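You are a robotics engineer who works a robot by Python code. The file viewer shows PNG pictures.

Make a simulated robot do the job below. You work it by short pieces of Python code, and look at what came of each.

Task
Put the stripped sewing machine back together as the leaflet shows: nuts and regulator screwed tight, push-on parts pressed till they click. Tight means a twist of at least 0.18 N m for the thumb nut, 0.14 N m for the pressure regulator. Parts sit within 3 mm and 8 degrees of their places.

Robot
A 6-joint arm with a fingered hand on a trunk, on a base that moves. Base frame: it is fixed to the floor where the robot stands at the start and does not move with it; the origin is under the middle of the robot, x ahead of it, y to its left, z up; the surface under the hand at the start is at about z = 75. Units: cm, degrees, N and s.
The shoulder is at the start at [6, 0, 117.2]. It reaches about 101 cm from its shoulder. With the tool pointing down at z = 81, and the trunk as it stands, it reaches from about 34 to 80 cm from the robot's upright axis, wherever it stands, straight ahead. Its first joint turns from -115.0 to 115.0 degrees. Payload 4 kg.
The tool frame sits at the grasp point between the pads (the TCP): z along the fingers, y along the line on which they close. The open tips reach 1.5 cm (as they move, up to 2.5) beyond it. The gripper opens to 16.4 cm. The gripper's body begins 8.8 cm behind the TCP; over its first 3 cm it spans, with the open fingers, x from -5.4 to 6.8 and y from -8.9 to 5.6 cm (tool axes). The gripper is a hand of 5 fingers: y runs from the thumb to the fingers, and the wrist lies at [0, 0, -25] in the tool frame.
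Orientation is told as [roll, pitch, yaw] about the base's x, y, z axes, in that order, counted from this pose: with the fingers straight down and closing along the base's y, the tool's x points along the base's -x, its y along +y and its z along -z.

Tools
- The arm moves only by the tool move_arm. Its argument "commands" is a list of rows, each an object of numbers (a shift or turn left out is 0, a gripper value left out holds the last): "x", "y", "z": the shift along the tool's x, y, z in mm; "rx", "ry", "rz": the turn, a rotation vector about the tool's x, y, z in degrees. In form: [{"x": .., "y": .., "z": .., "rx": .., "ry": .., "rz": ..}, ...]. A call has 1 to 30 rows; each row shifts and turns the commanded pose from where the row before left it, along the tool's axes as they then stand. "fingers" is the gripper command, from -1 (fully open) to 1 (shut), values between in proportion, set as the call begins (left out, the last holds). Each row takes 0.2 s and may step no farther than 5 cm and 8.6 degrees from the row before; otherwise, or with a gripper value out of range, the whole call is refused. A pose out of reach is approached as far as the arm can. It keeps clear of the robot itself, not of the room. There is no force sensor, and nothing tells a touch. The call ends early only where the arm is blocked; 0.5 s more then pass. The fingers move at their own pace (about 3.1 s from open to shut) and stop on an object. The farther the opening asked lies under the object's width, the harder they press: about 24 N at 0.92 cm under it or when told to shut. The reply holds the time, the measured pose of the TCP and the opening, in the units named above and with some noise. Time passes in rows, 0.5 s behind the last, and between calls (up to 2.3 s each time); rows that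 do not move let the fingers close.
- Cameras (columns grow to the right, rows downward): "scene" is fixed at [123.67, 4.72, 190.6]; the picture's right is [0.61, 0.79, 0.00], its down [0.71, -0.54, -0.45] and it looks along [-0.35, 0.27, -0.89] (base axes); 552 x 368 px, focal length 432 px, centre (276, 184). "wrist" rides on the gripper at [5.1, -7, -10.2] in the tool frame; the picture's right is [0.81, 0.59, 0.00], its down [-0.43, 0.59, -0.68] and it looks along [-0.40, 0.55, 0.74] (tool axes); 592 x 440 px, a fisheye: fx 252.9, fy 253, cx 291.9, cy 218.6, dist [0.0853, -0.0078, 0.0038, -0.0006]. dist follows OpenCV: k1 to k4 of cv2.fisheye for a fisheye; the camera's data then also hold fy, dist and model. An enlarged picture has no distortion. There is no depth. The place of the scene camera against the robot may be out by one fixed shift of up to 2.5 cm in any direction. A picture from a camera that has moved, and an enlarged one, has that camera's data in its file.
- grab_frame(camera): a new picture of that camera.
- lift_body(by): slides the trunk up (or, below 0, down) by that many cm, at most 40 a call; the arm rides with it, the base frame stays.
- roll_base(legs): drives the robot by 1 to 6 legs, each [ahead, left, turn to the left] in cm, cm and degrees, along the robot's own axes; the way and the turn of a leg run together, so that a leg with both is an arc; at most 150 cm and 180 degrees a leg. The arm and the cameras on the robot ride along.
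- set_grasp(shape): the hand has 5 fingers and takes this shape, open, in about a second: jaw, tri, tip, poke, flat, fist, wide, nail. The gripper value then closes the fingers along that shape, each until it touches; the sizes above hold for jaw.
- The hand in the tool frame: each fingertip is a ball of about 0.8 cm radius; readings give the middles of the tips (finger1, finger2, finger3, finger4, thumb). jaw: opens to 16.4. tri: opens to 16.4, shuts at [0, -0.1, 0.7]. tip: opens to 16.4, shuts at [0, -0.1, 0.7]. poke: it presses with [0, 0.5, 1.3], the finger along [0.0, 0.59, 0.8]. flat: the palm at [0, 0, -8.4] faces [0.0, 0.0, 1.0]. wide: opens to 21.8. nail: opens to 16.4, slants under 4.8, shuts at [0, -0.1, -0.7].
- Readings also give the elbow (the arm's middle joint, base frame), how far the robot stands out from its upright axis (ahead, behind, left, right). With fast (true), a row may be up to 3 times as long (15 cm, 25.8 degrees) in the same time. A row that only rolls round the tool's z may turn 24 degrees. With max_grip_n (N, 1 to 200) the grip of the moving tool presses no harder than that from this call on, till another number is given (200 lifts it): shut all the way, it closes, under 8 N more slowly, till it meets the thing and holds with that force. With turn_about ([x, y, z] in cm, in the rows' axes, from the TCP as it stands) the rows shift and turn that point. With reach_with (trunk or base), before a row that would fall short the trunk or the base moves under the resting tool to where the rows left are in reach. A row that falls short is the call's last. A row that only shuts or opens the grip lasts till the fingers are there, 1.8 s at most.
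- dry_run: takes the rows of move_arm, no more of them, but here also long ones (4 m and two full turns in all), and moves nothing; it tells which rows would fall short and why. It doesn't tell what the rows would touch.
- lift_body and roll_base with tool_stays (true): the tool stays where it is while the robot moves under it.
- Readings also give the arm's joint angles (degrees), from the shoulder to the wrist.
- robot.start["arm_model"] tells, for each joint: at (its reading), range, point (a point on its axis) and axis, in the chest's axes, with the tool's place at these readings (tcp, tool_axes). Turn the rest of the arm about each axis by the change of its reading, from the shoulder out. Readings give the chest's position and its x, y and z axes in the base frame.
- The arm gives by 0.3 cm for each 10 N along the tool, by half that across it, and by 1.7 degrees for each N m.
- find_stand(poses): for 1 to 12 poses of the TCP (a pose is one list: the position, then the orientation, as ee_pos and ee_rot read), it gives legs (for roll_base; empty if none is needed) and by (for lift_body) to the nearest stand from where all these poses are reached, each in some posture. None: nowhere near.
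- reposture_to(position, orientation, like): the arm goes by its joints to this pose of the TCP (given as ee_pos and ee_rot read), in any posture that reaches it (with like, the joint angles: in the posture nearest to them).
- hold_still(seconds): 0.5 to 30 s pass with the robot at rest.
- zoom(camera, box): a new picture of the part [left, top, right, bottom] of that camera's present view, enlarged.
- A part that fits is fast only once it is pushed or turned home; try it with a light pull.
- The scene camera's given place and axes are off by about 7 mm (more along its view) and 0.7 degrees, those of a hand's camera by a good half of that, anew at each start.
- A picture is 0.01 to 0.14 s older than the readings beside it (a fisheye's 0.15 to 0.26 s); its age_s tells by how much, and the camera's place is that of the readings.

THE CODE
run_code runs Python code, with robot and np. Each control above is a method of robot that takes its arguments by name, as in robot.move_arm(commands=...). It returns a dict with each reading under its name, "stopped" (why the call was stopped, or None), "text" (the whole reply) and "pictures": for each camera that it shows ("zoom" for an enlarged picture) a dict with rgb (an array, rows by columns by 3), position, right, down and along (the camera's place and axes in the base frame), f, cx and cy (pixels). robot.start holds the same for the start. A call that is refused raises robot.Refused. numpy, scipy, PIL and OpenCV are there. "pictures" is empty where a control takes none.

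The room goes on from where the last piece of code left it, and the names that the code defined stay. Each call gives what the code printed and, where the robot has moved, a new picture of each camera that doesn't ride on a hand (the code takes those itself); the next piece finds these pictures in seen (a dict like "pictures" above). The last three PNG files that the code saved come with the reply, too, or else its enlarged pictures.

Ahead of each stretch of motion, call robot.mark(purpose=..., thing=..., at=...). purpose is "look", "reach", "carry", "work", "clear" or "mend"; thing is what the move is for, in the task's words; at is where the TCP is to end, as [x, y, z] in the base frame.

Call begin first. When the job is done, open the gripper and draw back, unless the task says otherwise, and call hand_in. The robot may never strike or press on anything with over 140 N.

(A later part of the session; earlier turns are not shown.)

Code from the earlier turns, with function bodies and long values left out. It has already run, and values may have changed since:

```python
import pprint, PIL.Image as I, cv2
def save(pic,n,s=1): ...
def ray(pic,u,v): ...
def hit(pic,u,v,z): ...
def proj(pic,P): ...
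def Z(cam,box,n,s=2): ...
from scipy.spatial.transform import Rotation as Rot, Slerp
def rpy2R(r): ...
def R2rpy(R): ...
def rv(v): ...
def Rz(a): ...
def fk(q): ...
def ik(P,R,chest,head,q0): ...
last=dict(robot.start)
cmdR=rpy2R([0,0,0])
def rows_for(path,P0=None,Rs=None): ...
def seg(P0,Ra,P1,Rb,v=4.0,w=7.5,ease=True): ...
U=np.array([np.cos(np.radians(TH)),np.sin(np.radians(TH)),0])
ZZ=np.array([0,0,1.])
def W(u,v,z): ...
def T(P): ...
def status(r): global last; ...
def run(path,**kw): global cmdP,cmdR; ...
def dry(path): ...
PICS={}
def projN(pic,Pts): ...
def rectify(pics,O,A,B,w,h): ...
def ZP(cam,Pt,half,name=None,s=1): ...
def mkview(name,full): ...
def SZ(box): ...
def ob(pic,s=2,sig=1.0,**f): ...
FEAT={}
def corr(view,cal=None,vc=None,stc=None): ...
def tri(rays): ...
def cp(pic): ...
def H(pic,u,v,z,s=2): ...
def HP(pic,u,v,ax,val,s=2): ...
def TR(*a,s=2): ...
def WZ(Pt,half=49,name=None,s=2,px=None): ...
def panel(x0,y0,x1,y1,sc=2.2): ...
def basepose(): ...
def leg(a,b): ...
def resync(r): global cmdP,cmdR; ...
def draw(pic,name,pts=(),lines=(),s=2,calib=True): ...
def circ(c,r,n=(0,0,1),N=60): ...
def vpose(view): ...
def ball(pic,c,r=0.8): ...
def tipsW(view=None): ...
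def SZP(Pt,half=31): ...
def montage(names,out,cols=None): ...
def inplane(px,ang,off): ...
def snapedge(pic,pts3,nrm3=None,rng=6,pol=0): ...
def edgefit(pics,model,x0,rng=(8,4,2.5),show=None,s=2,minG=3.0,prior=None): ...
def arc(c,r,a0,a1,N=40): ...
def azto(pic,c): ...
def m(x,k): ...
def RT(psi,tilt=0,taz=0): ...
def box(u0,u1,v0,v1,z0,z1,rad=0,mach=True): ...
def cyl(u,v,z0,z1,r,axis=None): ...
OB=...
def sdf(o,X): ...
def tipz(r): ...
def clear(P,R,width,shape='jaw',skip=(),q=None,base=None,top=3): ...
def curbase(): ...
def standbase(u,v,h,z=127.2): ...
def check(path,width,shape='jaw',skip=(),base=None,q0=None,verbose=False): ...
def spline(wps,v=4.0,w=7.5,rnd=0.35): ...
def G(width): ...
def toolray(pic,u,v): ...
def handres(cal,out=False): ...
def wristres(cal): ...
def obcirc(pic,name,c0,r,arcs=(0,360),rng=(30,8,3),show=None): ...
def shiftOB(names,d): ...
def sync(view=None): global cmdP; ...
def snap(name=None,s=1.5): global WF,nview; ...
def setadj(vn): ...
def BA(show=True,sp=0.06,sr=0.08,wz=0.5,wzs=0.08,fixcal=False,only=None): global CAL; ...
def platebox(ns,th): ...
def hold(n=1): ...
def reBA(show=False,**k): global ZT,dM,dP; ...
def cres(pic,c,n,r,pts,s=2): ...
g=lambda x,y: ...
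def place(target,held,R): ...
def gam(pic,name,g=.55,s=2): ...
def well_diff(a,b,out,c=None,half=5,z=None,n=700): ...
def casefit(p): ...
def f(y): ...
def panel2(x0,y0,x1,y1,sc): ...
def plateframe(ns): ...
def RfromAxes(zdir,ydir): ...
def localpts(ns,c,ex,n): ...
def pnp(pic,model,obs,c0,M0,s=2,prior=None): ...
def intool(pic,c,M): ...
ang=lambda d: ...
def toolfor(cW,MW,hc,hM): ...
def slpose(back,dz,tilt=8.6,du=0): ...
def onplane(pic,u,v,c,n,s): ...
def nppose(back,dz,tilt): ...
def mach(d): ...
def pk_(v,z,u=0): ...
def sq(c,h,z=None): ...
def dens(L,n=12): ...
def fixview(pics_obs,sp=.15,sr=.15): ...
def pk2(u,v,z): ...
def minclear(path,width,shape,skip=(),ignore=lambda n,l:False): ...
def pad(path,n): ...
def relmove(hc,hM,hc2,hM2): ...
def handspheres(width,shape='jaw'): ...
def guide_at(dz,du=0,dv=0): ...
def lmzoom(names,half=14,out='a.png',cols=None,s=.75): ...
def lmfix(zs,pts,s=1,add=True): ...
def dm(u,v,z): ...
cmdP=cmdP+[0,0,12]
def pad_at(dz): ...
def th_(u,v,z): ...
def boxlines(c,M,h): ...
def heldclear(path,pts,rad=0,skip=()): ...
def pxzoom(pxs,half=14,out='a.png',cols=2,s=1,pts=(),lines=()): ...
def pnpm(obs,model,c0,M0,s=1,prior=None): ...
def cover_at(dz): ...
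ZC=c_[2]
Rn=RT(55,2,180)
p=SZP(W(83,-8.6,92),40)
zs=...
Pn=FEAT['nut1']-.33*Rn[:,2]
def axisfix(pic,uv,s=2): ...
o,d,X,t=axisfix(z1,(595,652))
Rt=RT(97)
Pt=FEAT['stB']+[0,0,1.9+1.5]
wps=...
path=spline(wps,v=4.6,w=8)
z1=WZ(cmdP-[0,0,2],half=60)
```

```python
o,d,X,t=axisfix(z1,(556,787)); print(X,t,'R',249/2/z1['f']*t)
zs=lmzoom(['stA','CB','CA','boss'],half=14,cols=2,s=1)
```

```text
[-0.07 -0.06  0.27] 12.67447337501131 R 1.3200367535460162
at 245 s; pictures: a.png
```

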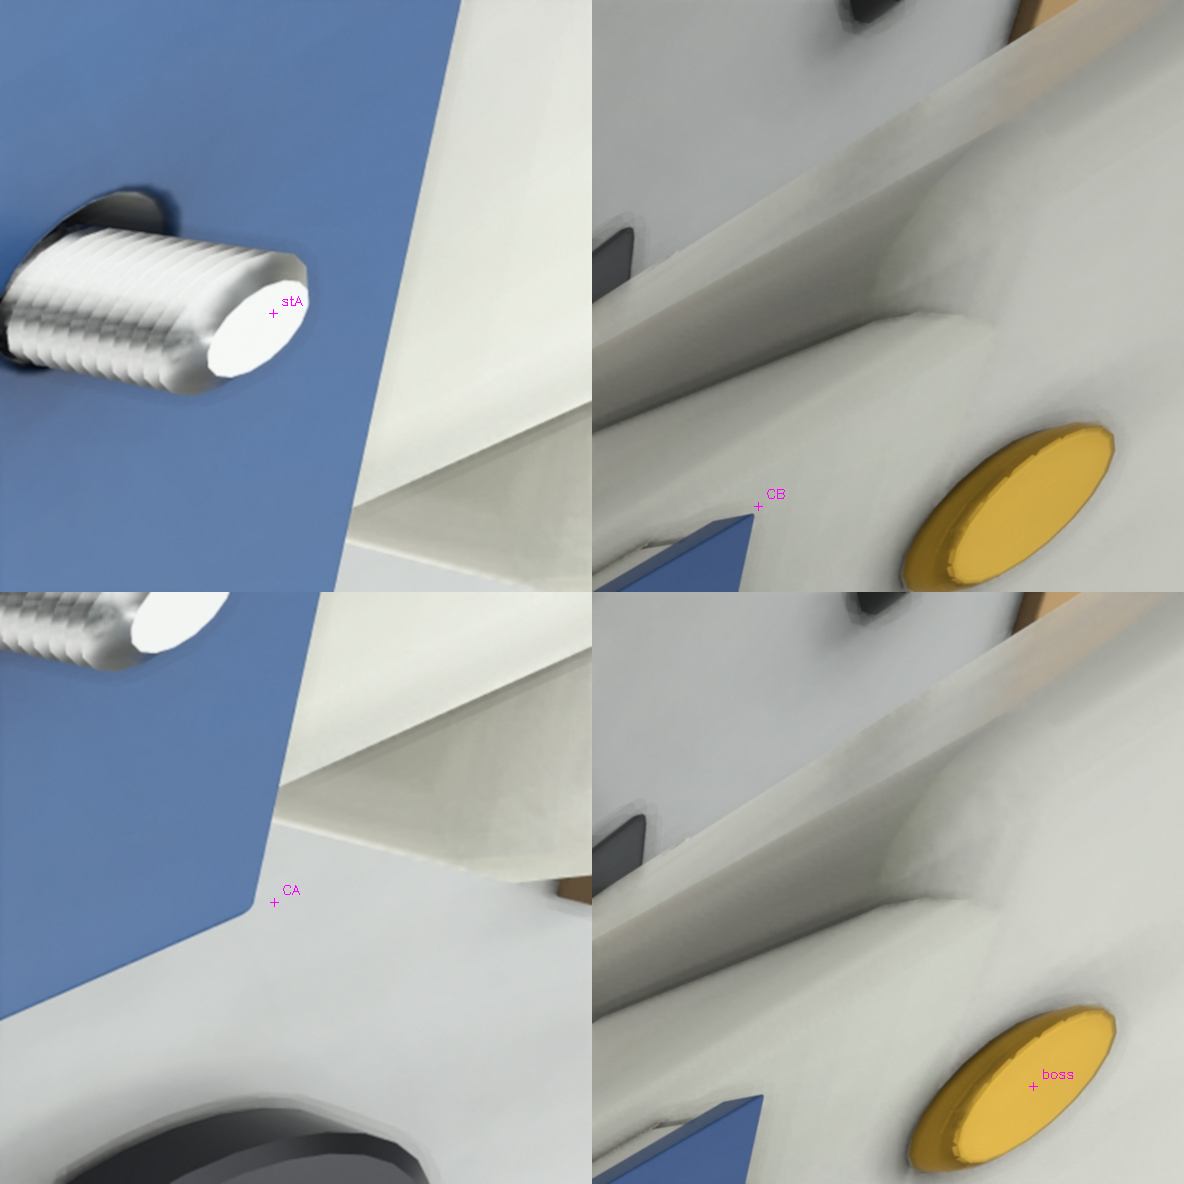

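```python
ob(zs['stA'],s=1,stA=(258,329)); ob(zs['CB'],s=1,CB=(162,513)); ob(zs['CA'],s=1,CA=(252,319)); ob(zs['boss'],s=1,boss=(444,494)); ob(z1,stB=(597,468),CC=(161,131))
fixview([(zs['stA'],dict(stA=(516,658))),(zs['CB'],dict(CB=(324,1026))),(zs['CA'],dict(CA=(504,638))),(z1,dict(stB=(597,468),CC=(161,131)))])
sync()
nb=np.array([-.05,-.04,1.8])   # nut's lower mouth in the tool frame
P0=FEAT['stB']-cmdR@nb; R0_=cmdR.copy(); print(T(P0),T(cmdP))
robot.mark(purpose='work',thing='thumb nut',at=[float(x) for x in P0-[0,0,1.1]])
r=run([(P0+[0,0,z],R0_) for z in (1,.5,.25,.05,-.15,-.35,-.45)]); print(last['fingertips'])
snap()
z1=WZ(cmdP-[0,0,1],half=60); draw(z1,'b.png',pts=['stB','CC'])
```

```text
fix [-0.01 -0.08  0.06] [ 0.04  0.04 -0.01] res mm [0.11 0.19 0.28 0.29 0.33]
sync [ 0.07 -0.13 -0.09]
[121.17  -8.44 107.84] [121.3   -8.6  109.35]
t 246.2 stop None T [121.16  -8.35 107.44] err(uvz) [-0.02  0.1   0.05] rot [0.0, -0.1, 28.4] rerr [ 0.05 -0.09 -0.2 ] w 2.03 q [-26.3, 43.9, 0.0, 67.7, 0.2, 68.2, -159.9]
[[1.67, -0.54, 0.68], [1.03, 1.44, 0.59], [-1.03, 1.51, 0.73], [-1.81, -0.62, 0.74], [-0.01, -1.88, 0.73]]
at 246 s; pictures: scene, b.png
```

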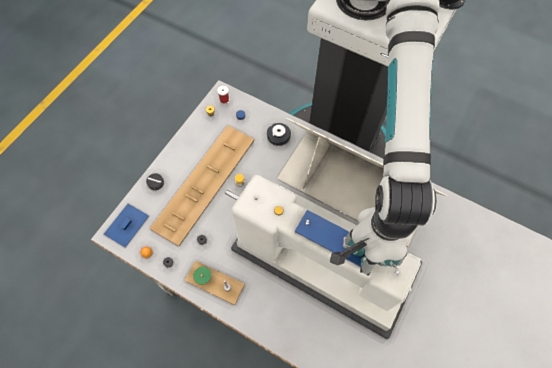

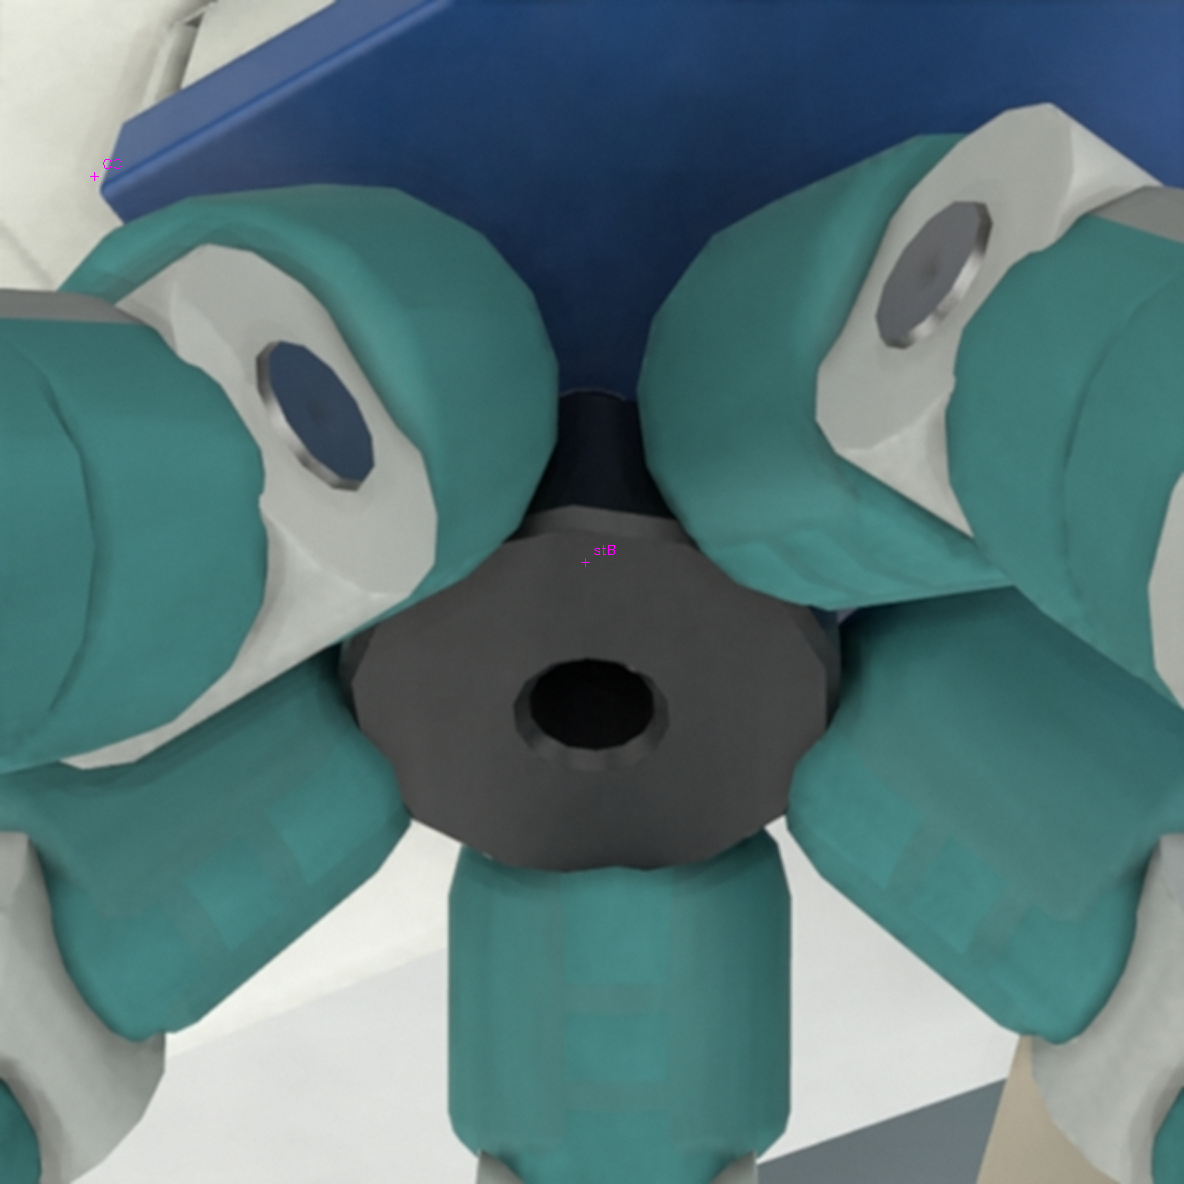

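```python
r=run([(P0+[0,0,z],R0_) for z in (-.6,-.75,-.85)]); print(last['fingertips'])
snap()
z1=WZ(cmdP-[0,0,1],half=60); draw(z1,'b.png',pts=['stB','CC'],s=1.5)
zs=lmzoom(['stA','CA'],half=14,cols=2,s=1)
```

```text
t 247.0 stop None T [121.17  -8.46 107.11] err(uvz) [-0.01 -0.01  0.12] rot [0.0, -0.2, 28.4] rerr [ 0.1  -0.18 -0.2 ] w 2.01 q [-26.2, 44.1, 0.0, 67.8, 0.2, 67.9, -160.0]
[[1.76, -0.61, 0.76], [1.03, 1.44, 0.59], [-1.03, 1.51, 0.73], [-1.81, -0.62, 0.74], [-0.01, -1.88, 0.73]]
at 247 s; pictures: scene, b.png, a.png
```

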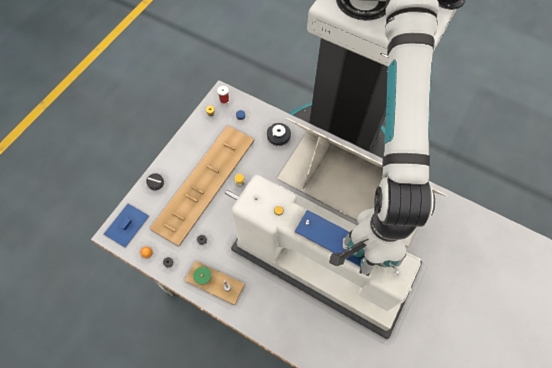

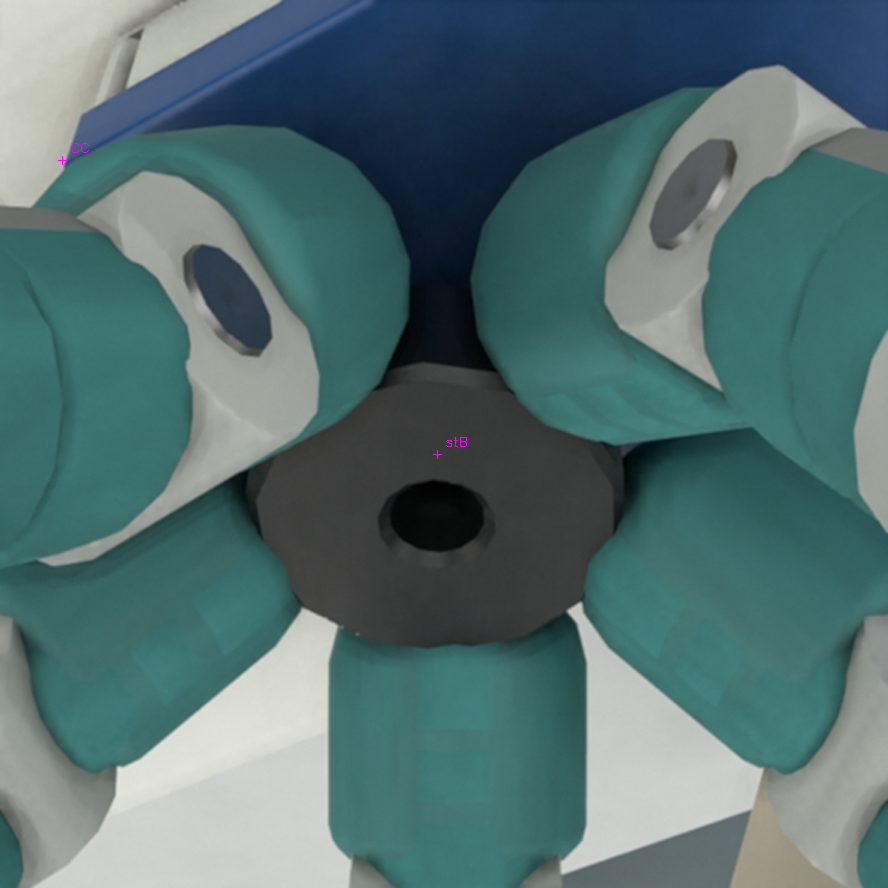

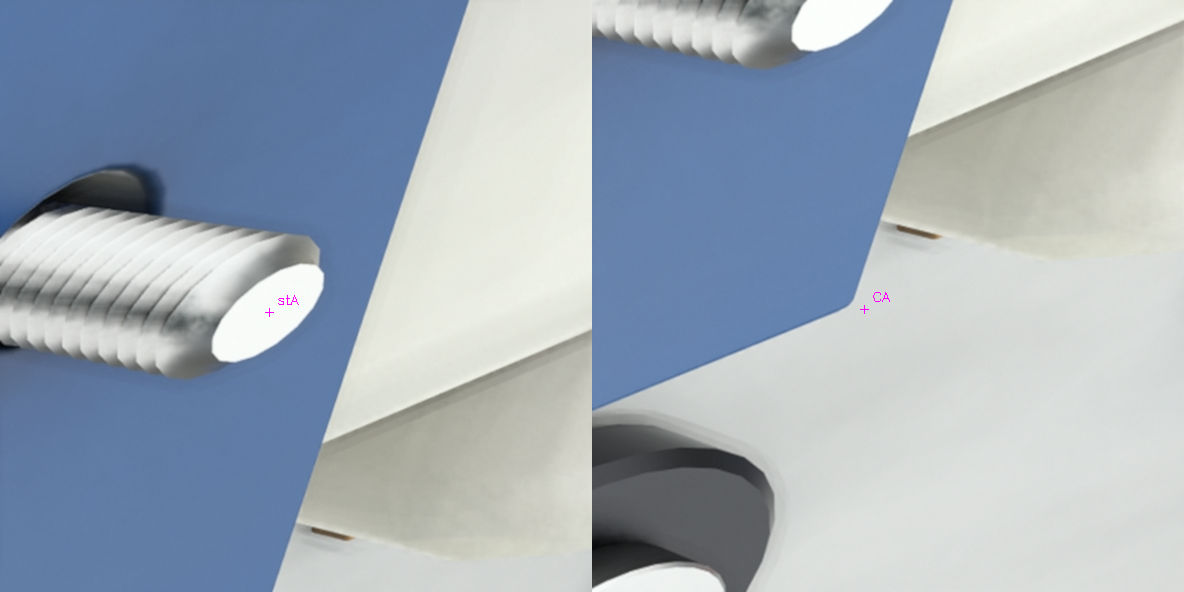

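```python
def turn(deg,dz=0,step=22,ax=(0,0,0)):
    n=int(np.ceil(abs(deg)/step)); P_,R_=cmdP.copy(),cmdR.copy(); ax=np.array(ax,float); out=[]
    sp=np.ones(n+1); sp[0]=sp[-1]=.5
    for t in np.cumsum(sp)/sp.sum():
        R2=R_@Rz(deg*t); out.append((P_+R_@ax-R2@ax+R_[:,2]*dz*t,R2))
    return out
def rollerr(r=None):
    r=r or last; return np.degrees(Rot.from_matrix(cmdR.T@rpy2R(r['ee_rot'])).as_rotvec())[2]
r=run(turn(120,.1,ax=(-.03,-.03,0))); print(last['fingertips'],rollerr())
snap('a.png',1.5)
z1=WZ(cmdP-[0,0,1],half=60); draw(z1,'b.png',pts=['stB','CC','CD'],s=1.5)
```

```text
t 248.8 stop None T [121.22  -8.47 107.18] err(uvz) [-0.02 -0.02  0.29] rot [0.0, -0.2, -91.2] rerr [-0.2  0.   0.2] w 2.13 q [-26.4, 44.1, 0.0, 67.8, -0.1, 67.7, -40.0]
[[1.76, -0.61, 0.76], [1.14, 1.4, 0.66], [-0.99, 1.55, 0.86], [-1.81, -0.62, 0.74], [-0.01, -1.91, 0.67]] -0.19999979692159123
at 249 s; pictures: scene, a.png, b.png
```

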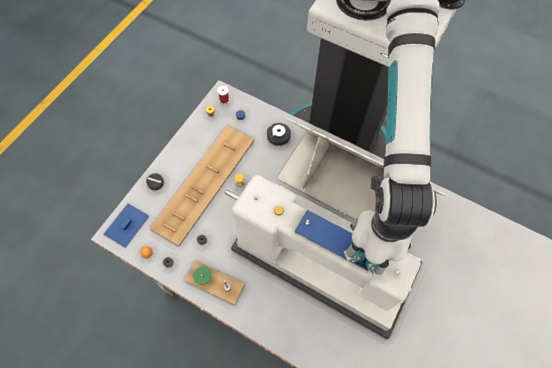

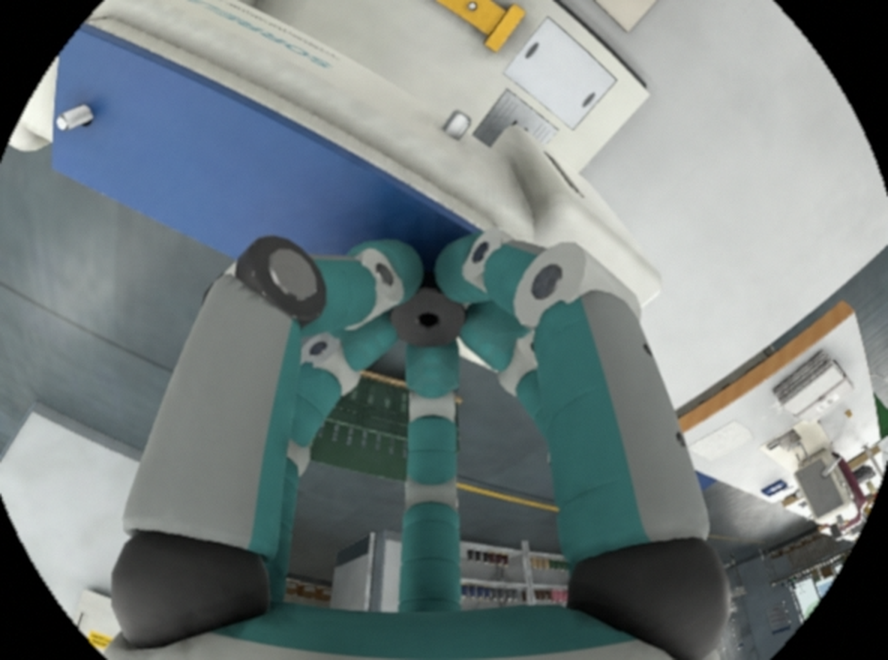

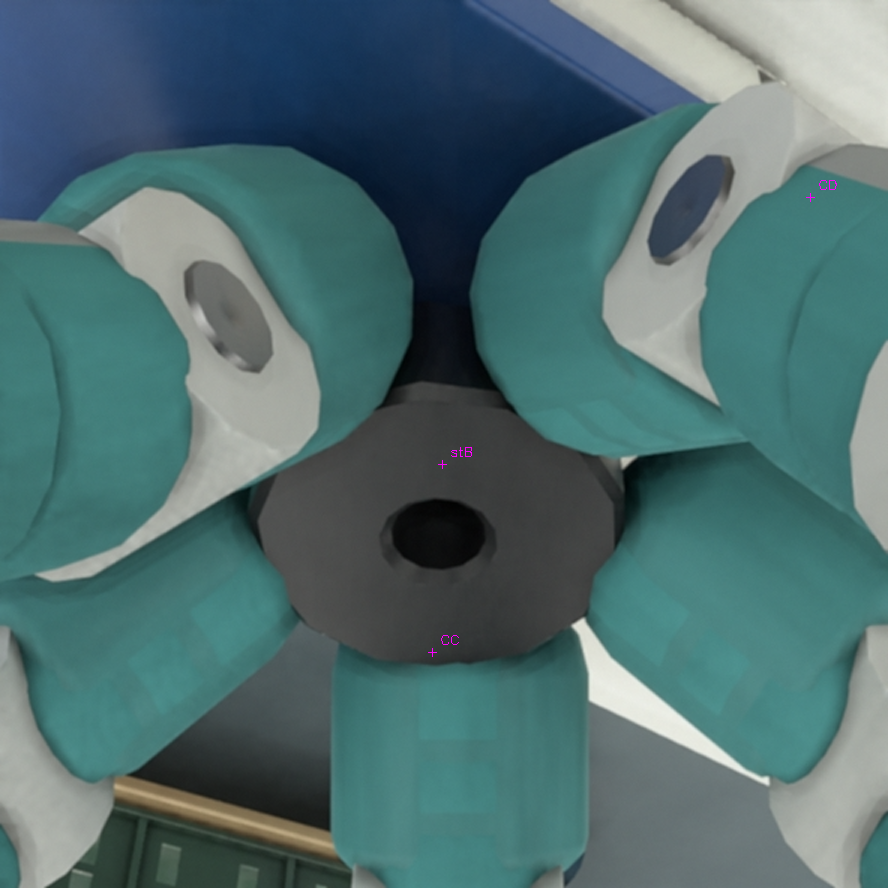

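```python
o,d,X,t=axisfix(z1,(438,541),s=1.5); print(X)
zs=pxzoom(dict(stA=(66,122),ten=(457,124),wl=(548,30),gst=(480,20)),half=16,pts=['stA','CA','wl1','gst','gpin','wl2'],out='a.png')
PICS['tstud_a']=zs['ten']
```

```text
[-0.06 -0.05  0.23]
at 249 s; pictures: a.png
```

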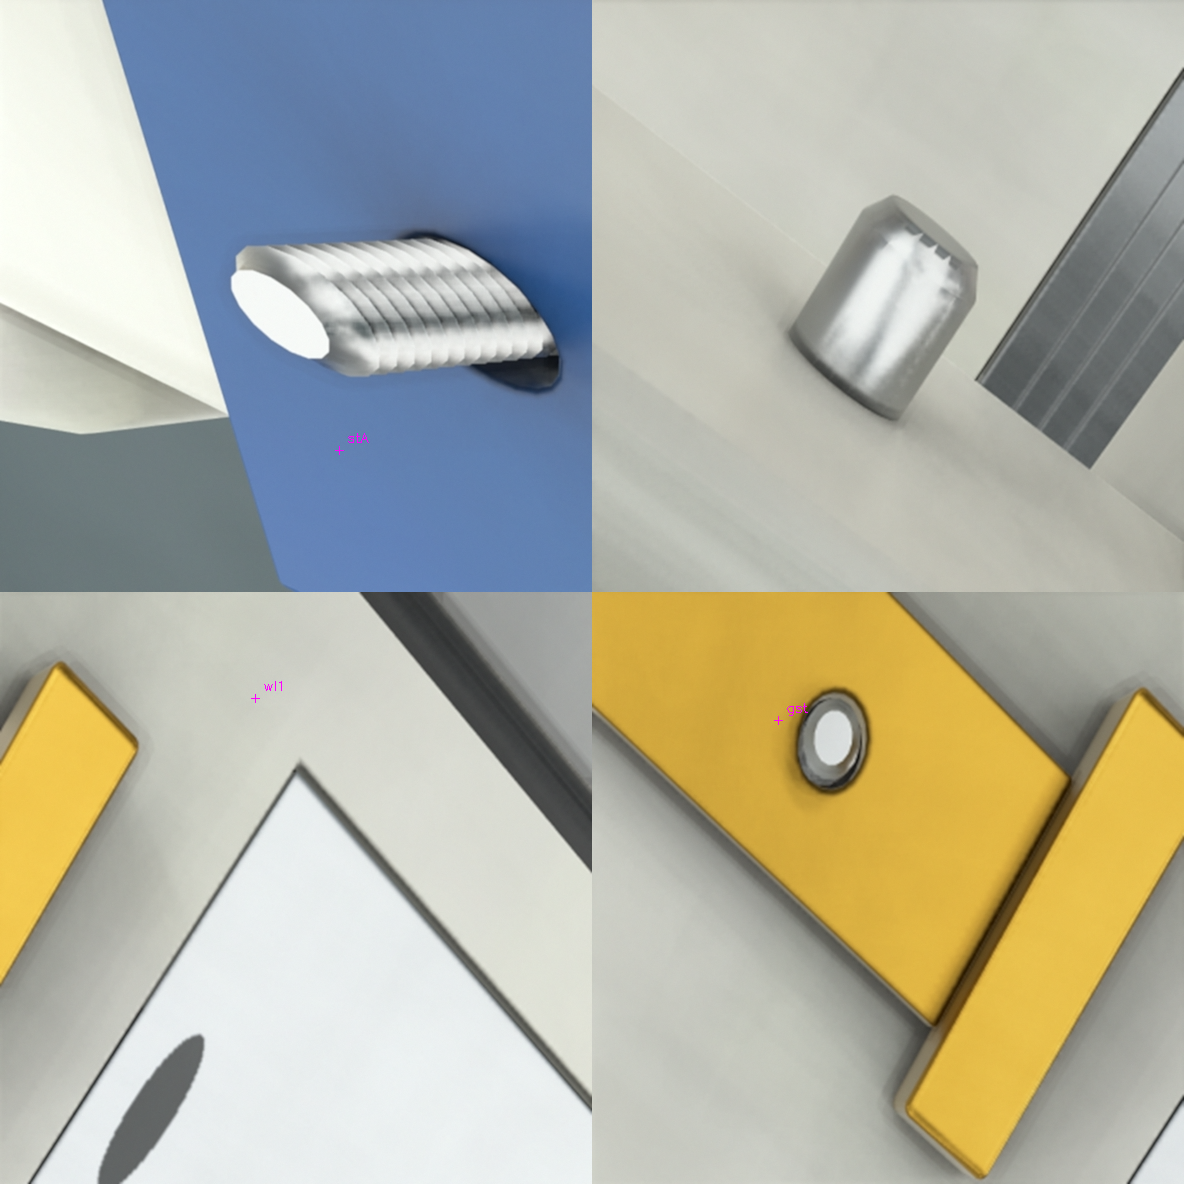

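```python
fixview([(zs['stA'],dict(stA=(560,628),CA=(562,1166))),(zs['wl'],dict(wl1=(600,336))),(zs['gst'],dict(gst=(482,290)))],sp=.15,sr=3)
```

```text
fix [-0.24  0.03 -0.12] [-0.47  0.15  2.67] res mm [ 2.08 44.57  0.33  0.36]
at 249 s; pictures: none, as the robot has not moved
```

```python
fixview([(zs['stA'],dict(stA=(560,628),CB=(562,1166))),(zs['wl'],dict(wl1=(600,336))),(zs['gst'],dict(gst=(482,290)))],sp=.15,sr=3)
print(T(vpose(WF['view'])[0]),[HP(zs['ten'],*uv,2,98,s=1) for uv in ((340,230),(253,376))])
ob(zs['ten'],s=1,sig=3,tstud=(343,229))
r=run(pad(turn(200,.05,ax=(-.03,-.03,0)),1)); print(last['fingertips'],rollerr())
snap('a.png',1.5)
z1=WZ(cmdP-[0,0,1],half=60); draw(z1,'b.png',pts=['stB','CC','CD'],s=1.5)
```

```text
fix [-0.15 -0.07 -0.06] [-0.4   0.29  3.08] res mm [0.28 0.3  0.08 0.12]
[121.13  -8.51 107.06] [array([119.85,  -3.59,  98.  ]), array([119.89,  -4.72,  98.  ])]
t 251.3 stop None T [121.25  -8.29 107.09] err(uvz) [0.09 0.18 0.25] rot [0.3, 0.0, 68.7] rerr [0.11 0.28 0.1 ] w 2.13 q [-26.3, 44.5, 0.0, 67.3, -0.1, 68.3, 160.1]
[[1.76, -0.61, 0.68], [1.14, 1.4, 0.66], [-1.02, 1.49, 0.68], [-1.81, -0.62, 0.74], [-0.01, -1.91, 0.67]] -0.09999977153678506
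at 251 s; pictures: scene, a.png, b.png
```

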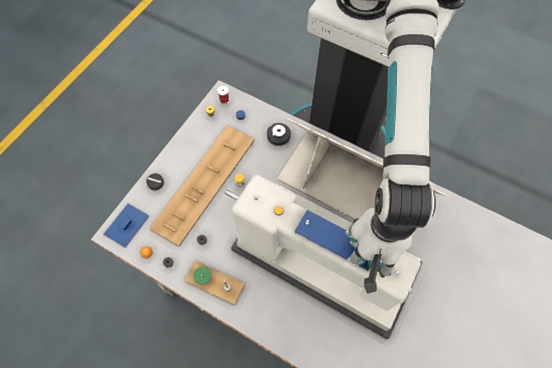

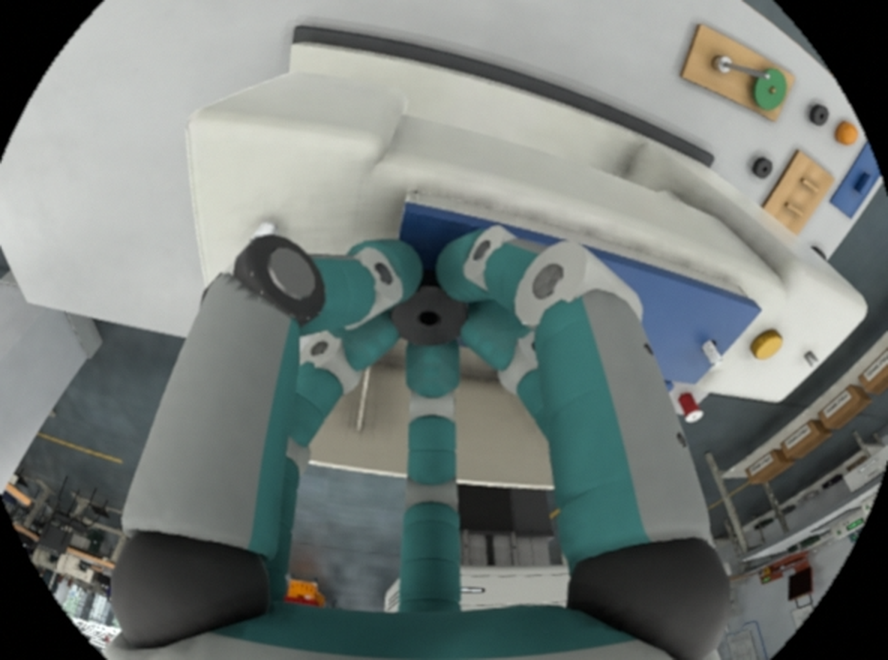

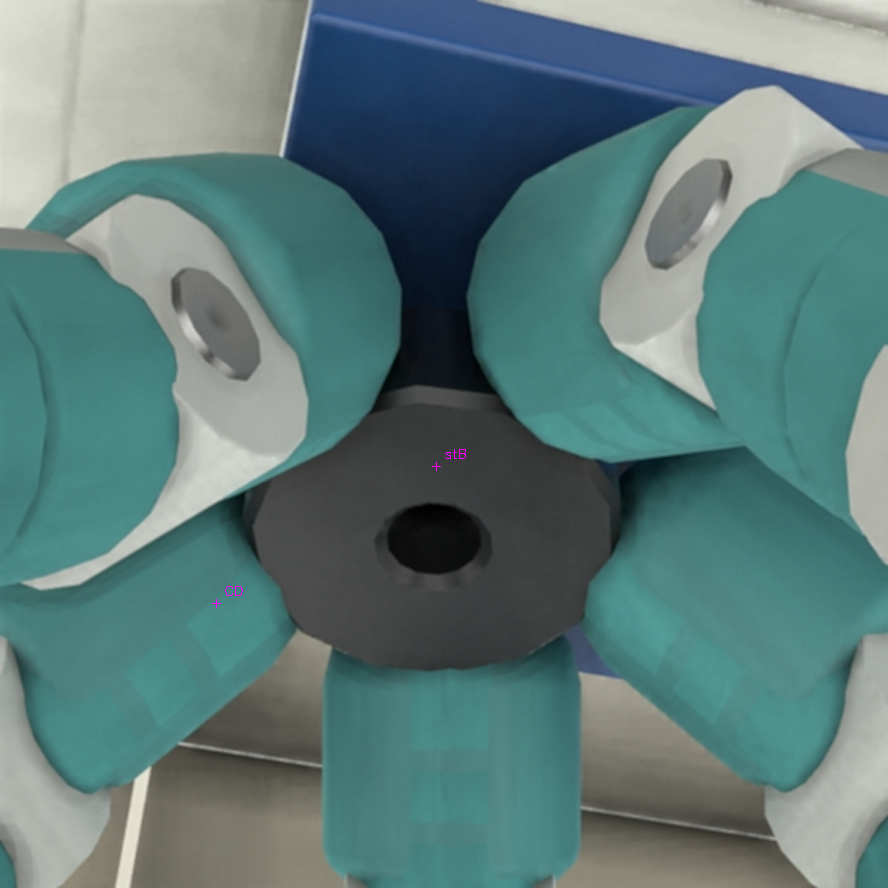

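```python
o,d,X,t=axisfix(z1,(433,546),s=1.5); print(X)
zs=pxzoom(dict(stA=(725,335),boss=(785,350),CC=(408,205),pin=(750,80)),half=28,pts=['stA','CA','CB','CC','boss','spst','felt'],out='a.png')
```

```text
[-0.03 -0.02  0.27]
at 251 s; pictures: a.png
```

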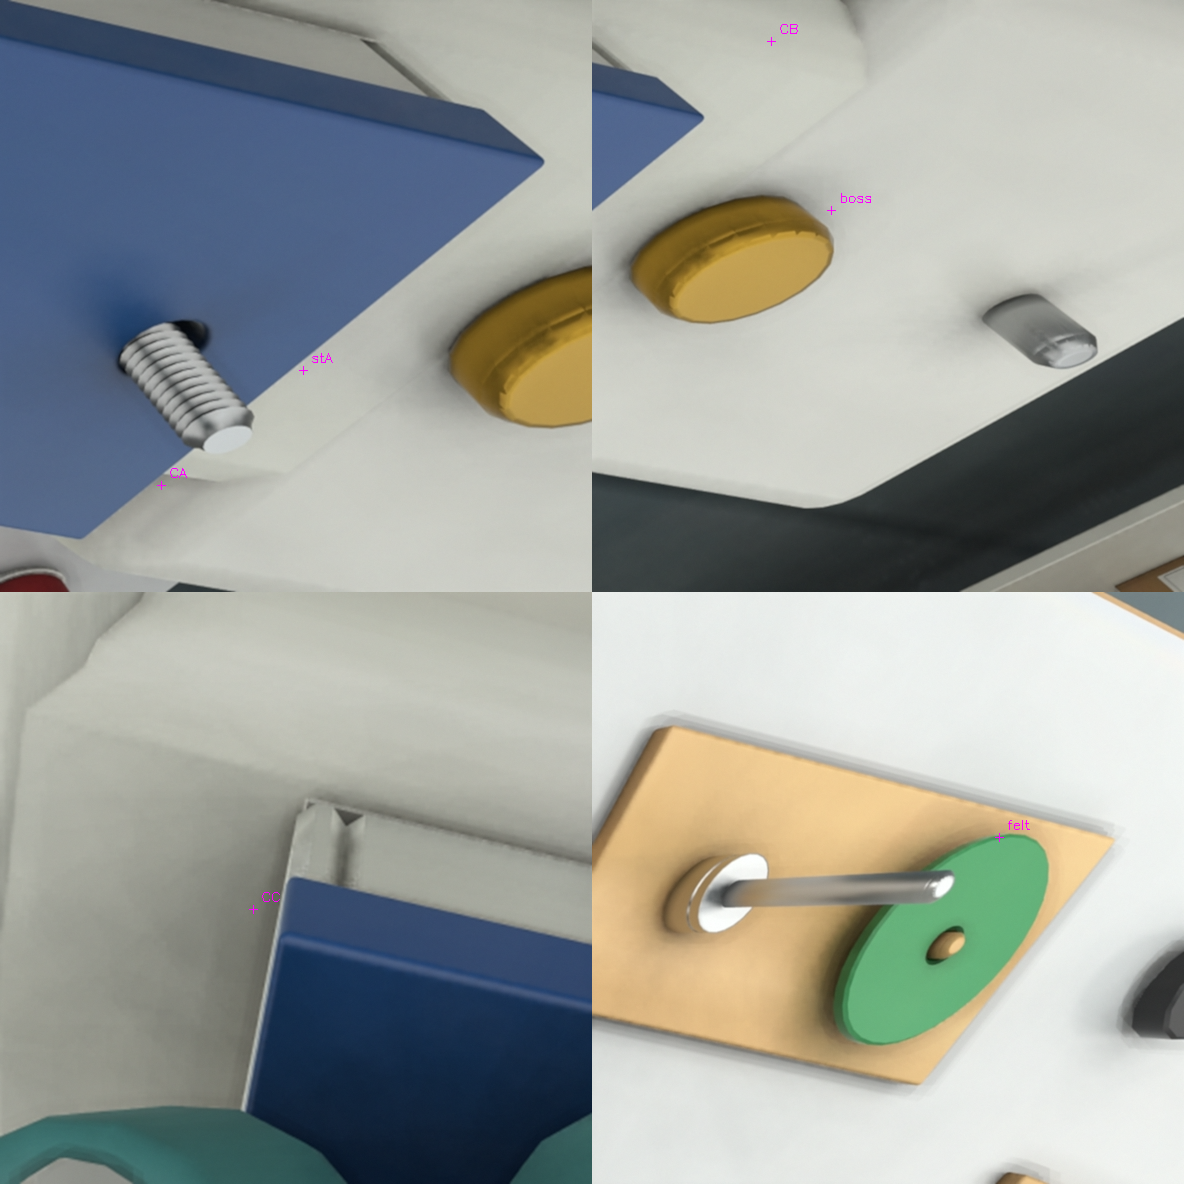

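```python
print(WF.get('age_s'),zs['stA'].get('age_s'))
fixview([(zs['stA'],dict(stA=(456,878),CB=(1090,322),CA=(162,1078))),(zs['CC'],dict(CC=(562,686)))],sp=.15,sr=3); print(T(vpose(WF['view'])[0]))
zold=zs; vold=WF['view']
r=robot.hold_still(seconds=.5); status(r)
snap()
zs=pxzoom(dict(stA=(725,335),boss=(785,350),CC=(408,205),pin=(750,80)),half=28,pts=['stA','CA','CB','CC','boss','spst','felt'],out='a.png')
```

```text
0.184 0.184
fix [ 0.39 -0.25 -0.03] [ 0.69 -0.03  2.96] res mm [0.2  0.1  0.26 0.08]
[121.57  -8.58 106.97]
t 251.8 stop None T [121.25  -8.29 107.09] err(uvz) [0.09 0.18 0.25] rot [0.3, 0.0, 68.7] rerr [0.11 0.28 0.1 ] w 2.13 q [-26.3, 44.5, 0.0, 67.3, -0.1, 68.3, 160.1]
at 252 s; pictures: scene, a.png
```

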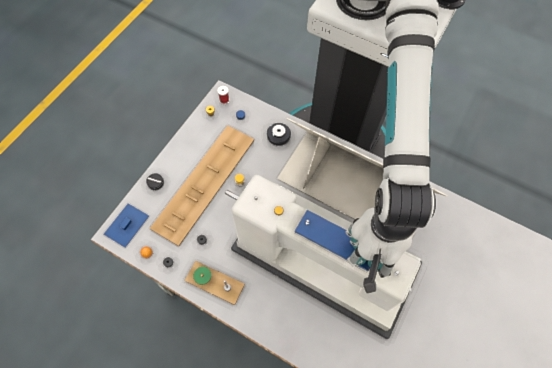

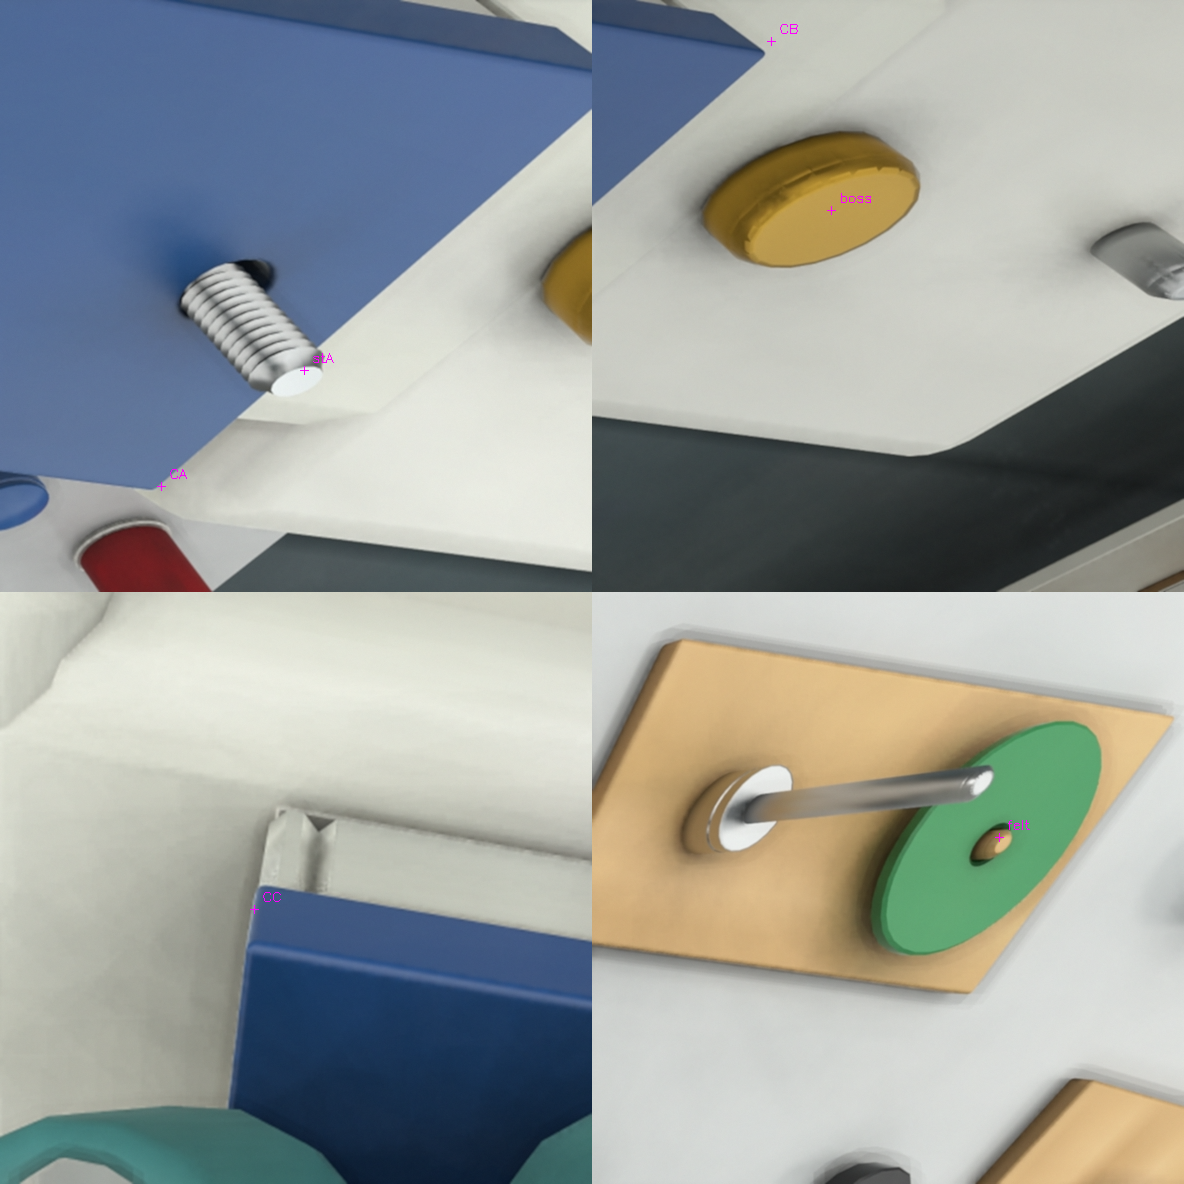

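```python
ob(zs['stA'],s=1,stA=(297,381)); ob(zs['boss'],s=1,boss=(240,221)); ob(zs['pin'],s=1,sig=2,pinT=(390,188),pinC=(164,216),felt=(410,250))
zz=WZ(FEAT['spst'],half=14,name='a.png',s=1); zo=WZ(None,px=(548,85),half=22,name='b.png',s=1.2)
fixview([(zs['stA'],dict(stA=(594,762),CA=(306,980))),(zs['boss'],dict(boss=(480,442),CB=(350,108)))],sp=.15,sr=.1); print(T(vpose(WF['view'])[0]))
z1=WZ(cmdP-[0,0,1],half=60,name='c.png',s=1.5)
```

```text
fix [-0.   -0.1  -0.03] [ 0.05 -0.05  0.02] res mm [0.12 0.65 0.54 0.21]
[121.18  -8.43 106.98]
at 252 s; pictures: a.png, b.png, c.png
```

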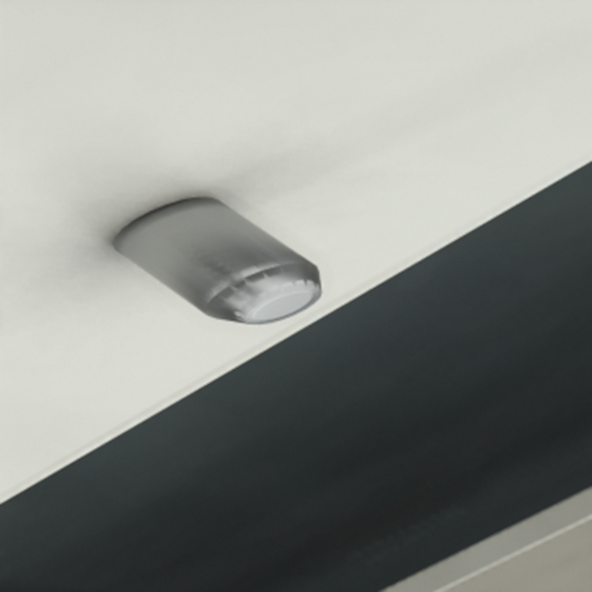

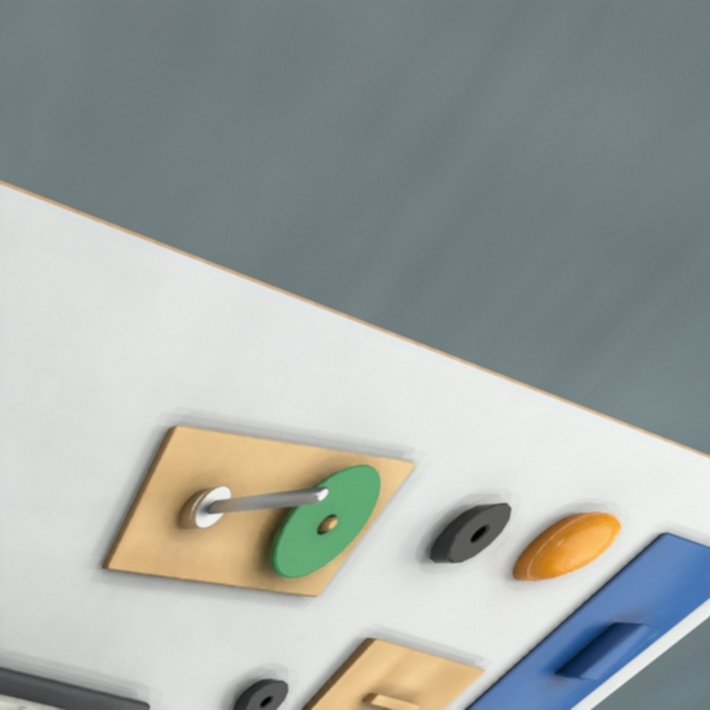

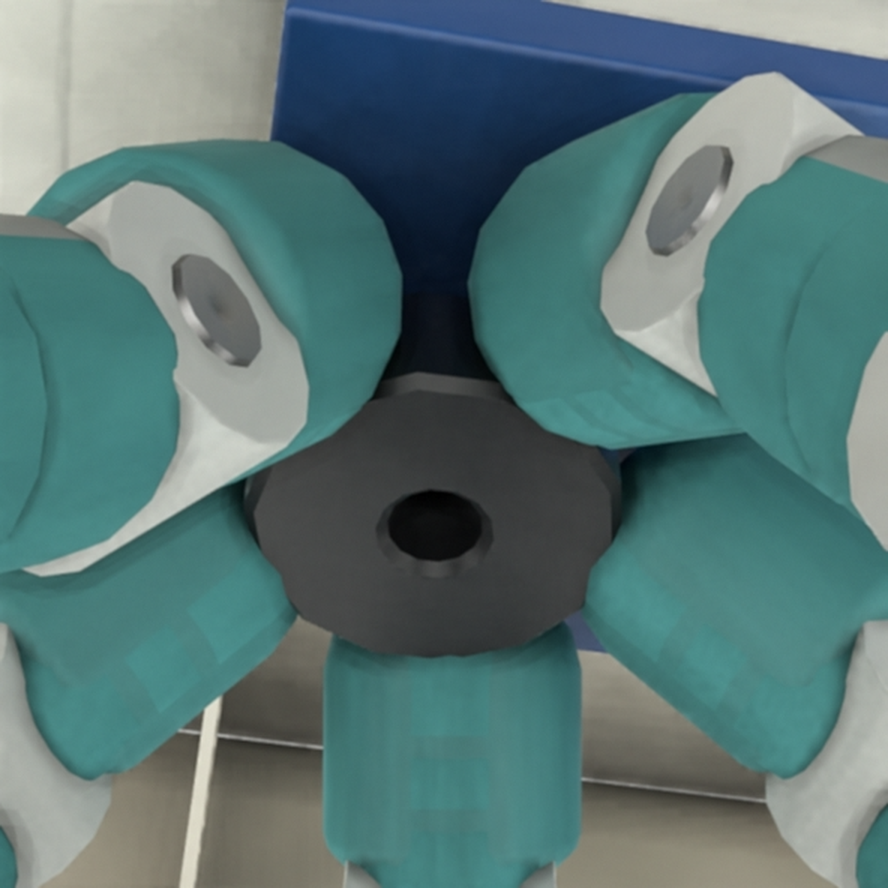

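```python
ob(zz,s=1,spst=(274,304))
def ramp(deg,dz=0,step=23.5,lead=(0,.25),ax=(0,0,0)):
    n=int(np.ceil(abs(deg)/step-sum(lead)-.5)); sp=np.r_[lead,np.ones(n),.5]; P_,R_=cmdP.copy(),cmdR.copy(); ax=np.array(ax,float); out=[]
    for t in np.cumsum(sp)/sp.sum():
        R2=R_@Rz(deg*t); out.append((P_+R_@ax-R2@ax+R_[:,2]*dz*t,R2))
    return out
def stroke(back,fwd,dz=.09,grip=12,op=3.4,dz0=0):
    if back: r=run(ramp(-back,dz0,lead=(0.005,.2)),fingers=G(op))
    r=run(ramp(fwd,dz,lead=(0.002,.002,.3)),fingers=1,max_grip_n=grip); print('roll err',round(rollerr(),2),last['fingertips']); return r
r=stroke(325,325,dz=.05,dz0=-.05)
snap()
z1=WZ(cmdP-[0,0,1],half=60,name='c.png',s=1.5)
```

```text
t 255.5 stop None T [121.12  -8.45 106.91] err(uvz) [-0.04  0.02  0.02] rot [0.2, 0.4, 33.7] rerr [-0.06  0.44  0.1 ] w 3.43 q [-26.4, 44.6, 0.0, 67.5, -0.3, 68.1, -164.7]
t 260.6 stop None T [121.12  -8.36 106.71] err(uvz) [-0.05  0.11 -0.13] rot [0.3, 0.1, 68.5] rerr [ 0.02  0.32 -0.1 ] w 2.32 q [-26.2, 44.4, 0.0, 67.9, 0.0, 67.8, 160.2]
roll err 0.1 [[1.81, -0.66, 0.61], [0.99, 1.49, 0.66], [-1.12, 1.34, 0.7], [-1.84, -0.56, 0.7], [0.0, -2.12, 0.6]]
at 261 s; pictures: scene, c.png
```

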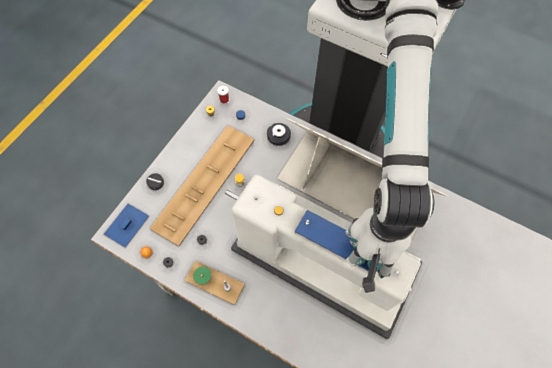

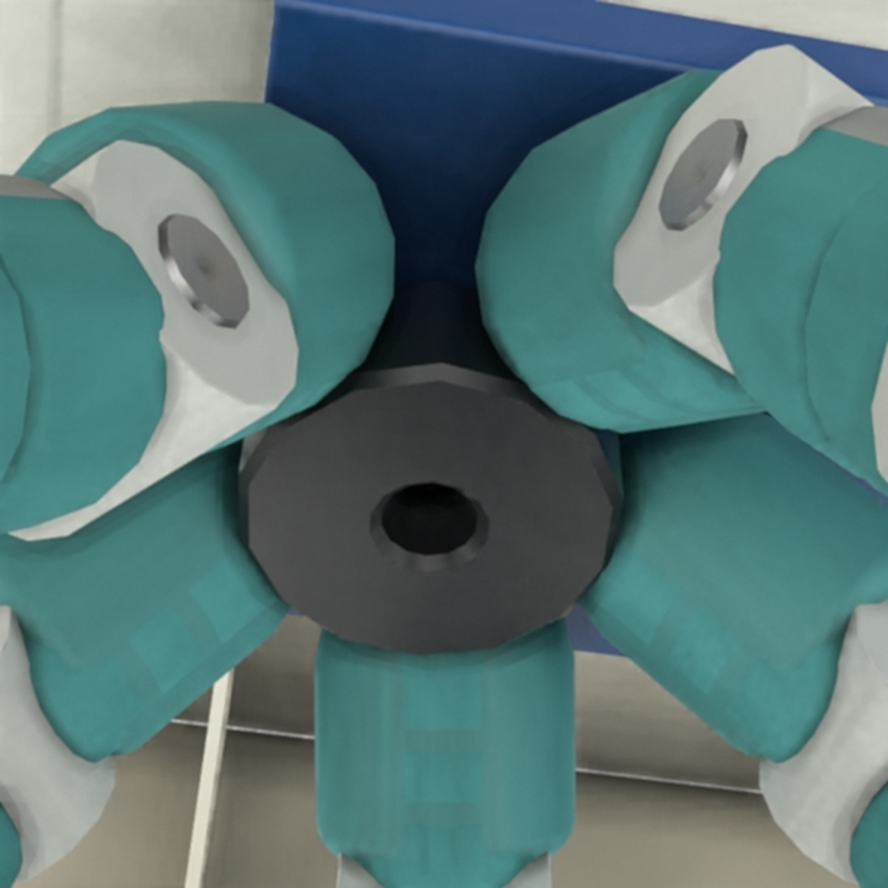

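```python
TPL={}
def settpl(name,pic,uv,s=1,h=40):
    TPL[name]=(pic,np.array(uv,float)/s,h)
def track(name,half=None):
    pic,uv,h=TPL[name]; X=FEAT[name]
    # warp the stored patch into a new zoom through the local horizontal plane
    z=WZ(X,half=half or 20); a=cp(z); b=cp(pic); c=proj(a,X); c0=proj(b,X)
    gx,gy=np.meshgrid(np.arange(-h,h+1)+c[0],np.arange(-h,h+1)+c[1])
    D=a['along']+((gx-a['cx'])/a['f'])[...,None]*a['right']+((gy-a['cy'])/a['f'])[...,None]*a['down']
    n=TPLN.get(name,ZZ); Pw=a['position']+D*(((X-a['position'])@n)/(D@n))[...,None]; x,y=projN(b,Pw); x=x+uv[0]-c0[0]; y=y+uv[1]-c0[1]
    t=cv2.remap(pic['rgb'].astype(np.float32),(x-.5).astype(np.float32),(y-.5).astype(np.float32),cv2.INTER_LINEAR,borderMode=cv2.BORDER_REPLICATE)
    m_=cv2.matchTemplate(z['rgb'].astype(np.float32),t,cv2.TM_CCOEFF_NORMED); _,v,_,l=cv2.minMaxLoc(m_)
    return z,np.array([l[0]+h+.5,l[1]+h+.5]),v
TPLN={}
def autofix(names,sp=.15,sr=.1,thr=.8):
    po=[]
    for n in names:
        z,uv,v=track(n)
        if v>thr: po.append((z,{n:uv*2}))
        else: print('no',n,round(v,2))
    fixview(po,sp,sr); return vpose(WF['view'])[0]
settpl('stA',zs['stA'],(297,381)); settpl('boss',zs['boss'],(240,221),h=100); settpl('spst',zz,(274,304),h=45)
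Pv=autofix(['stA','boss','spst']); print(T(Pv))
def nuttop(pic,uv,stud,s=1.5):
    o,d=ray(cp(pic),uv[0]/s,uv[1]/s); t=((stud-o)[:2]@d[:2])/(d[:2]@d[:2]); return mach(o+t*d-stud)
print(nuttop(z1,(429,527),FEAT['stB']),ZC-FEAT['stB'][2])
```

```text
fix [-0.04 -0.02 -0.11] [ 0.03 -0.14  0.04] res mm [0.63 0.31 0.17]
[121.08  -8.4  106.64]
[0.02 0.   0.52] -1.1167558818946048
at 261 s; pictures: 569_zoom.png, 570_zoom.png, 571_zoom.png
```

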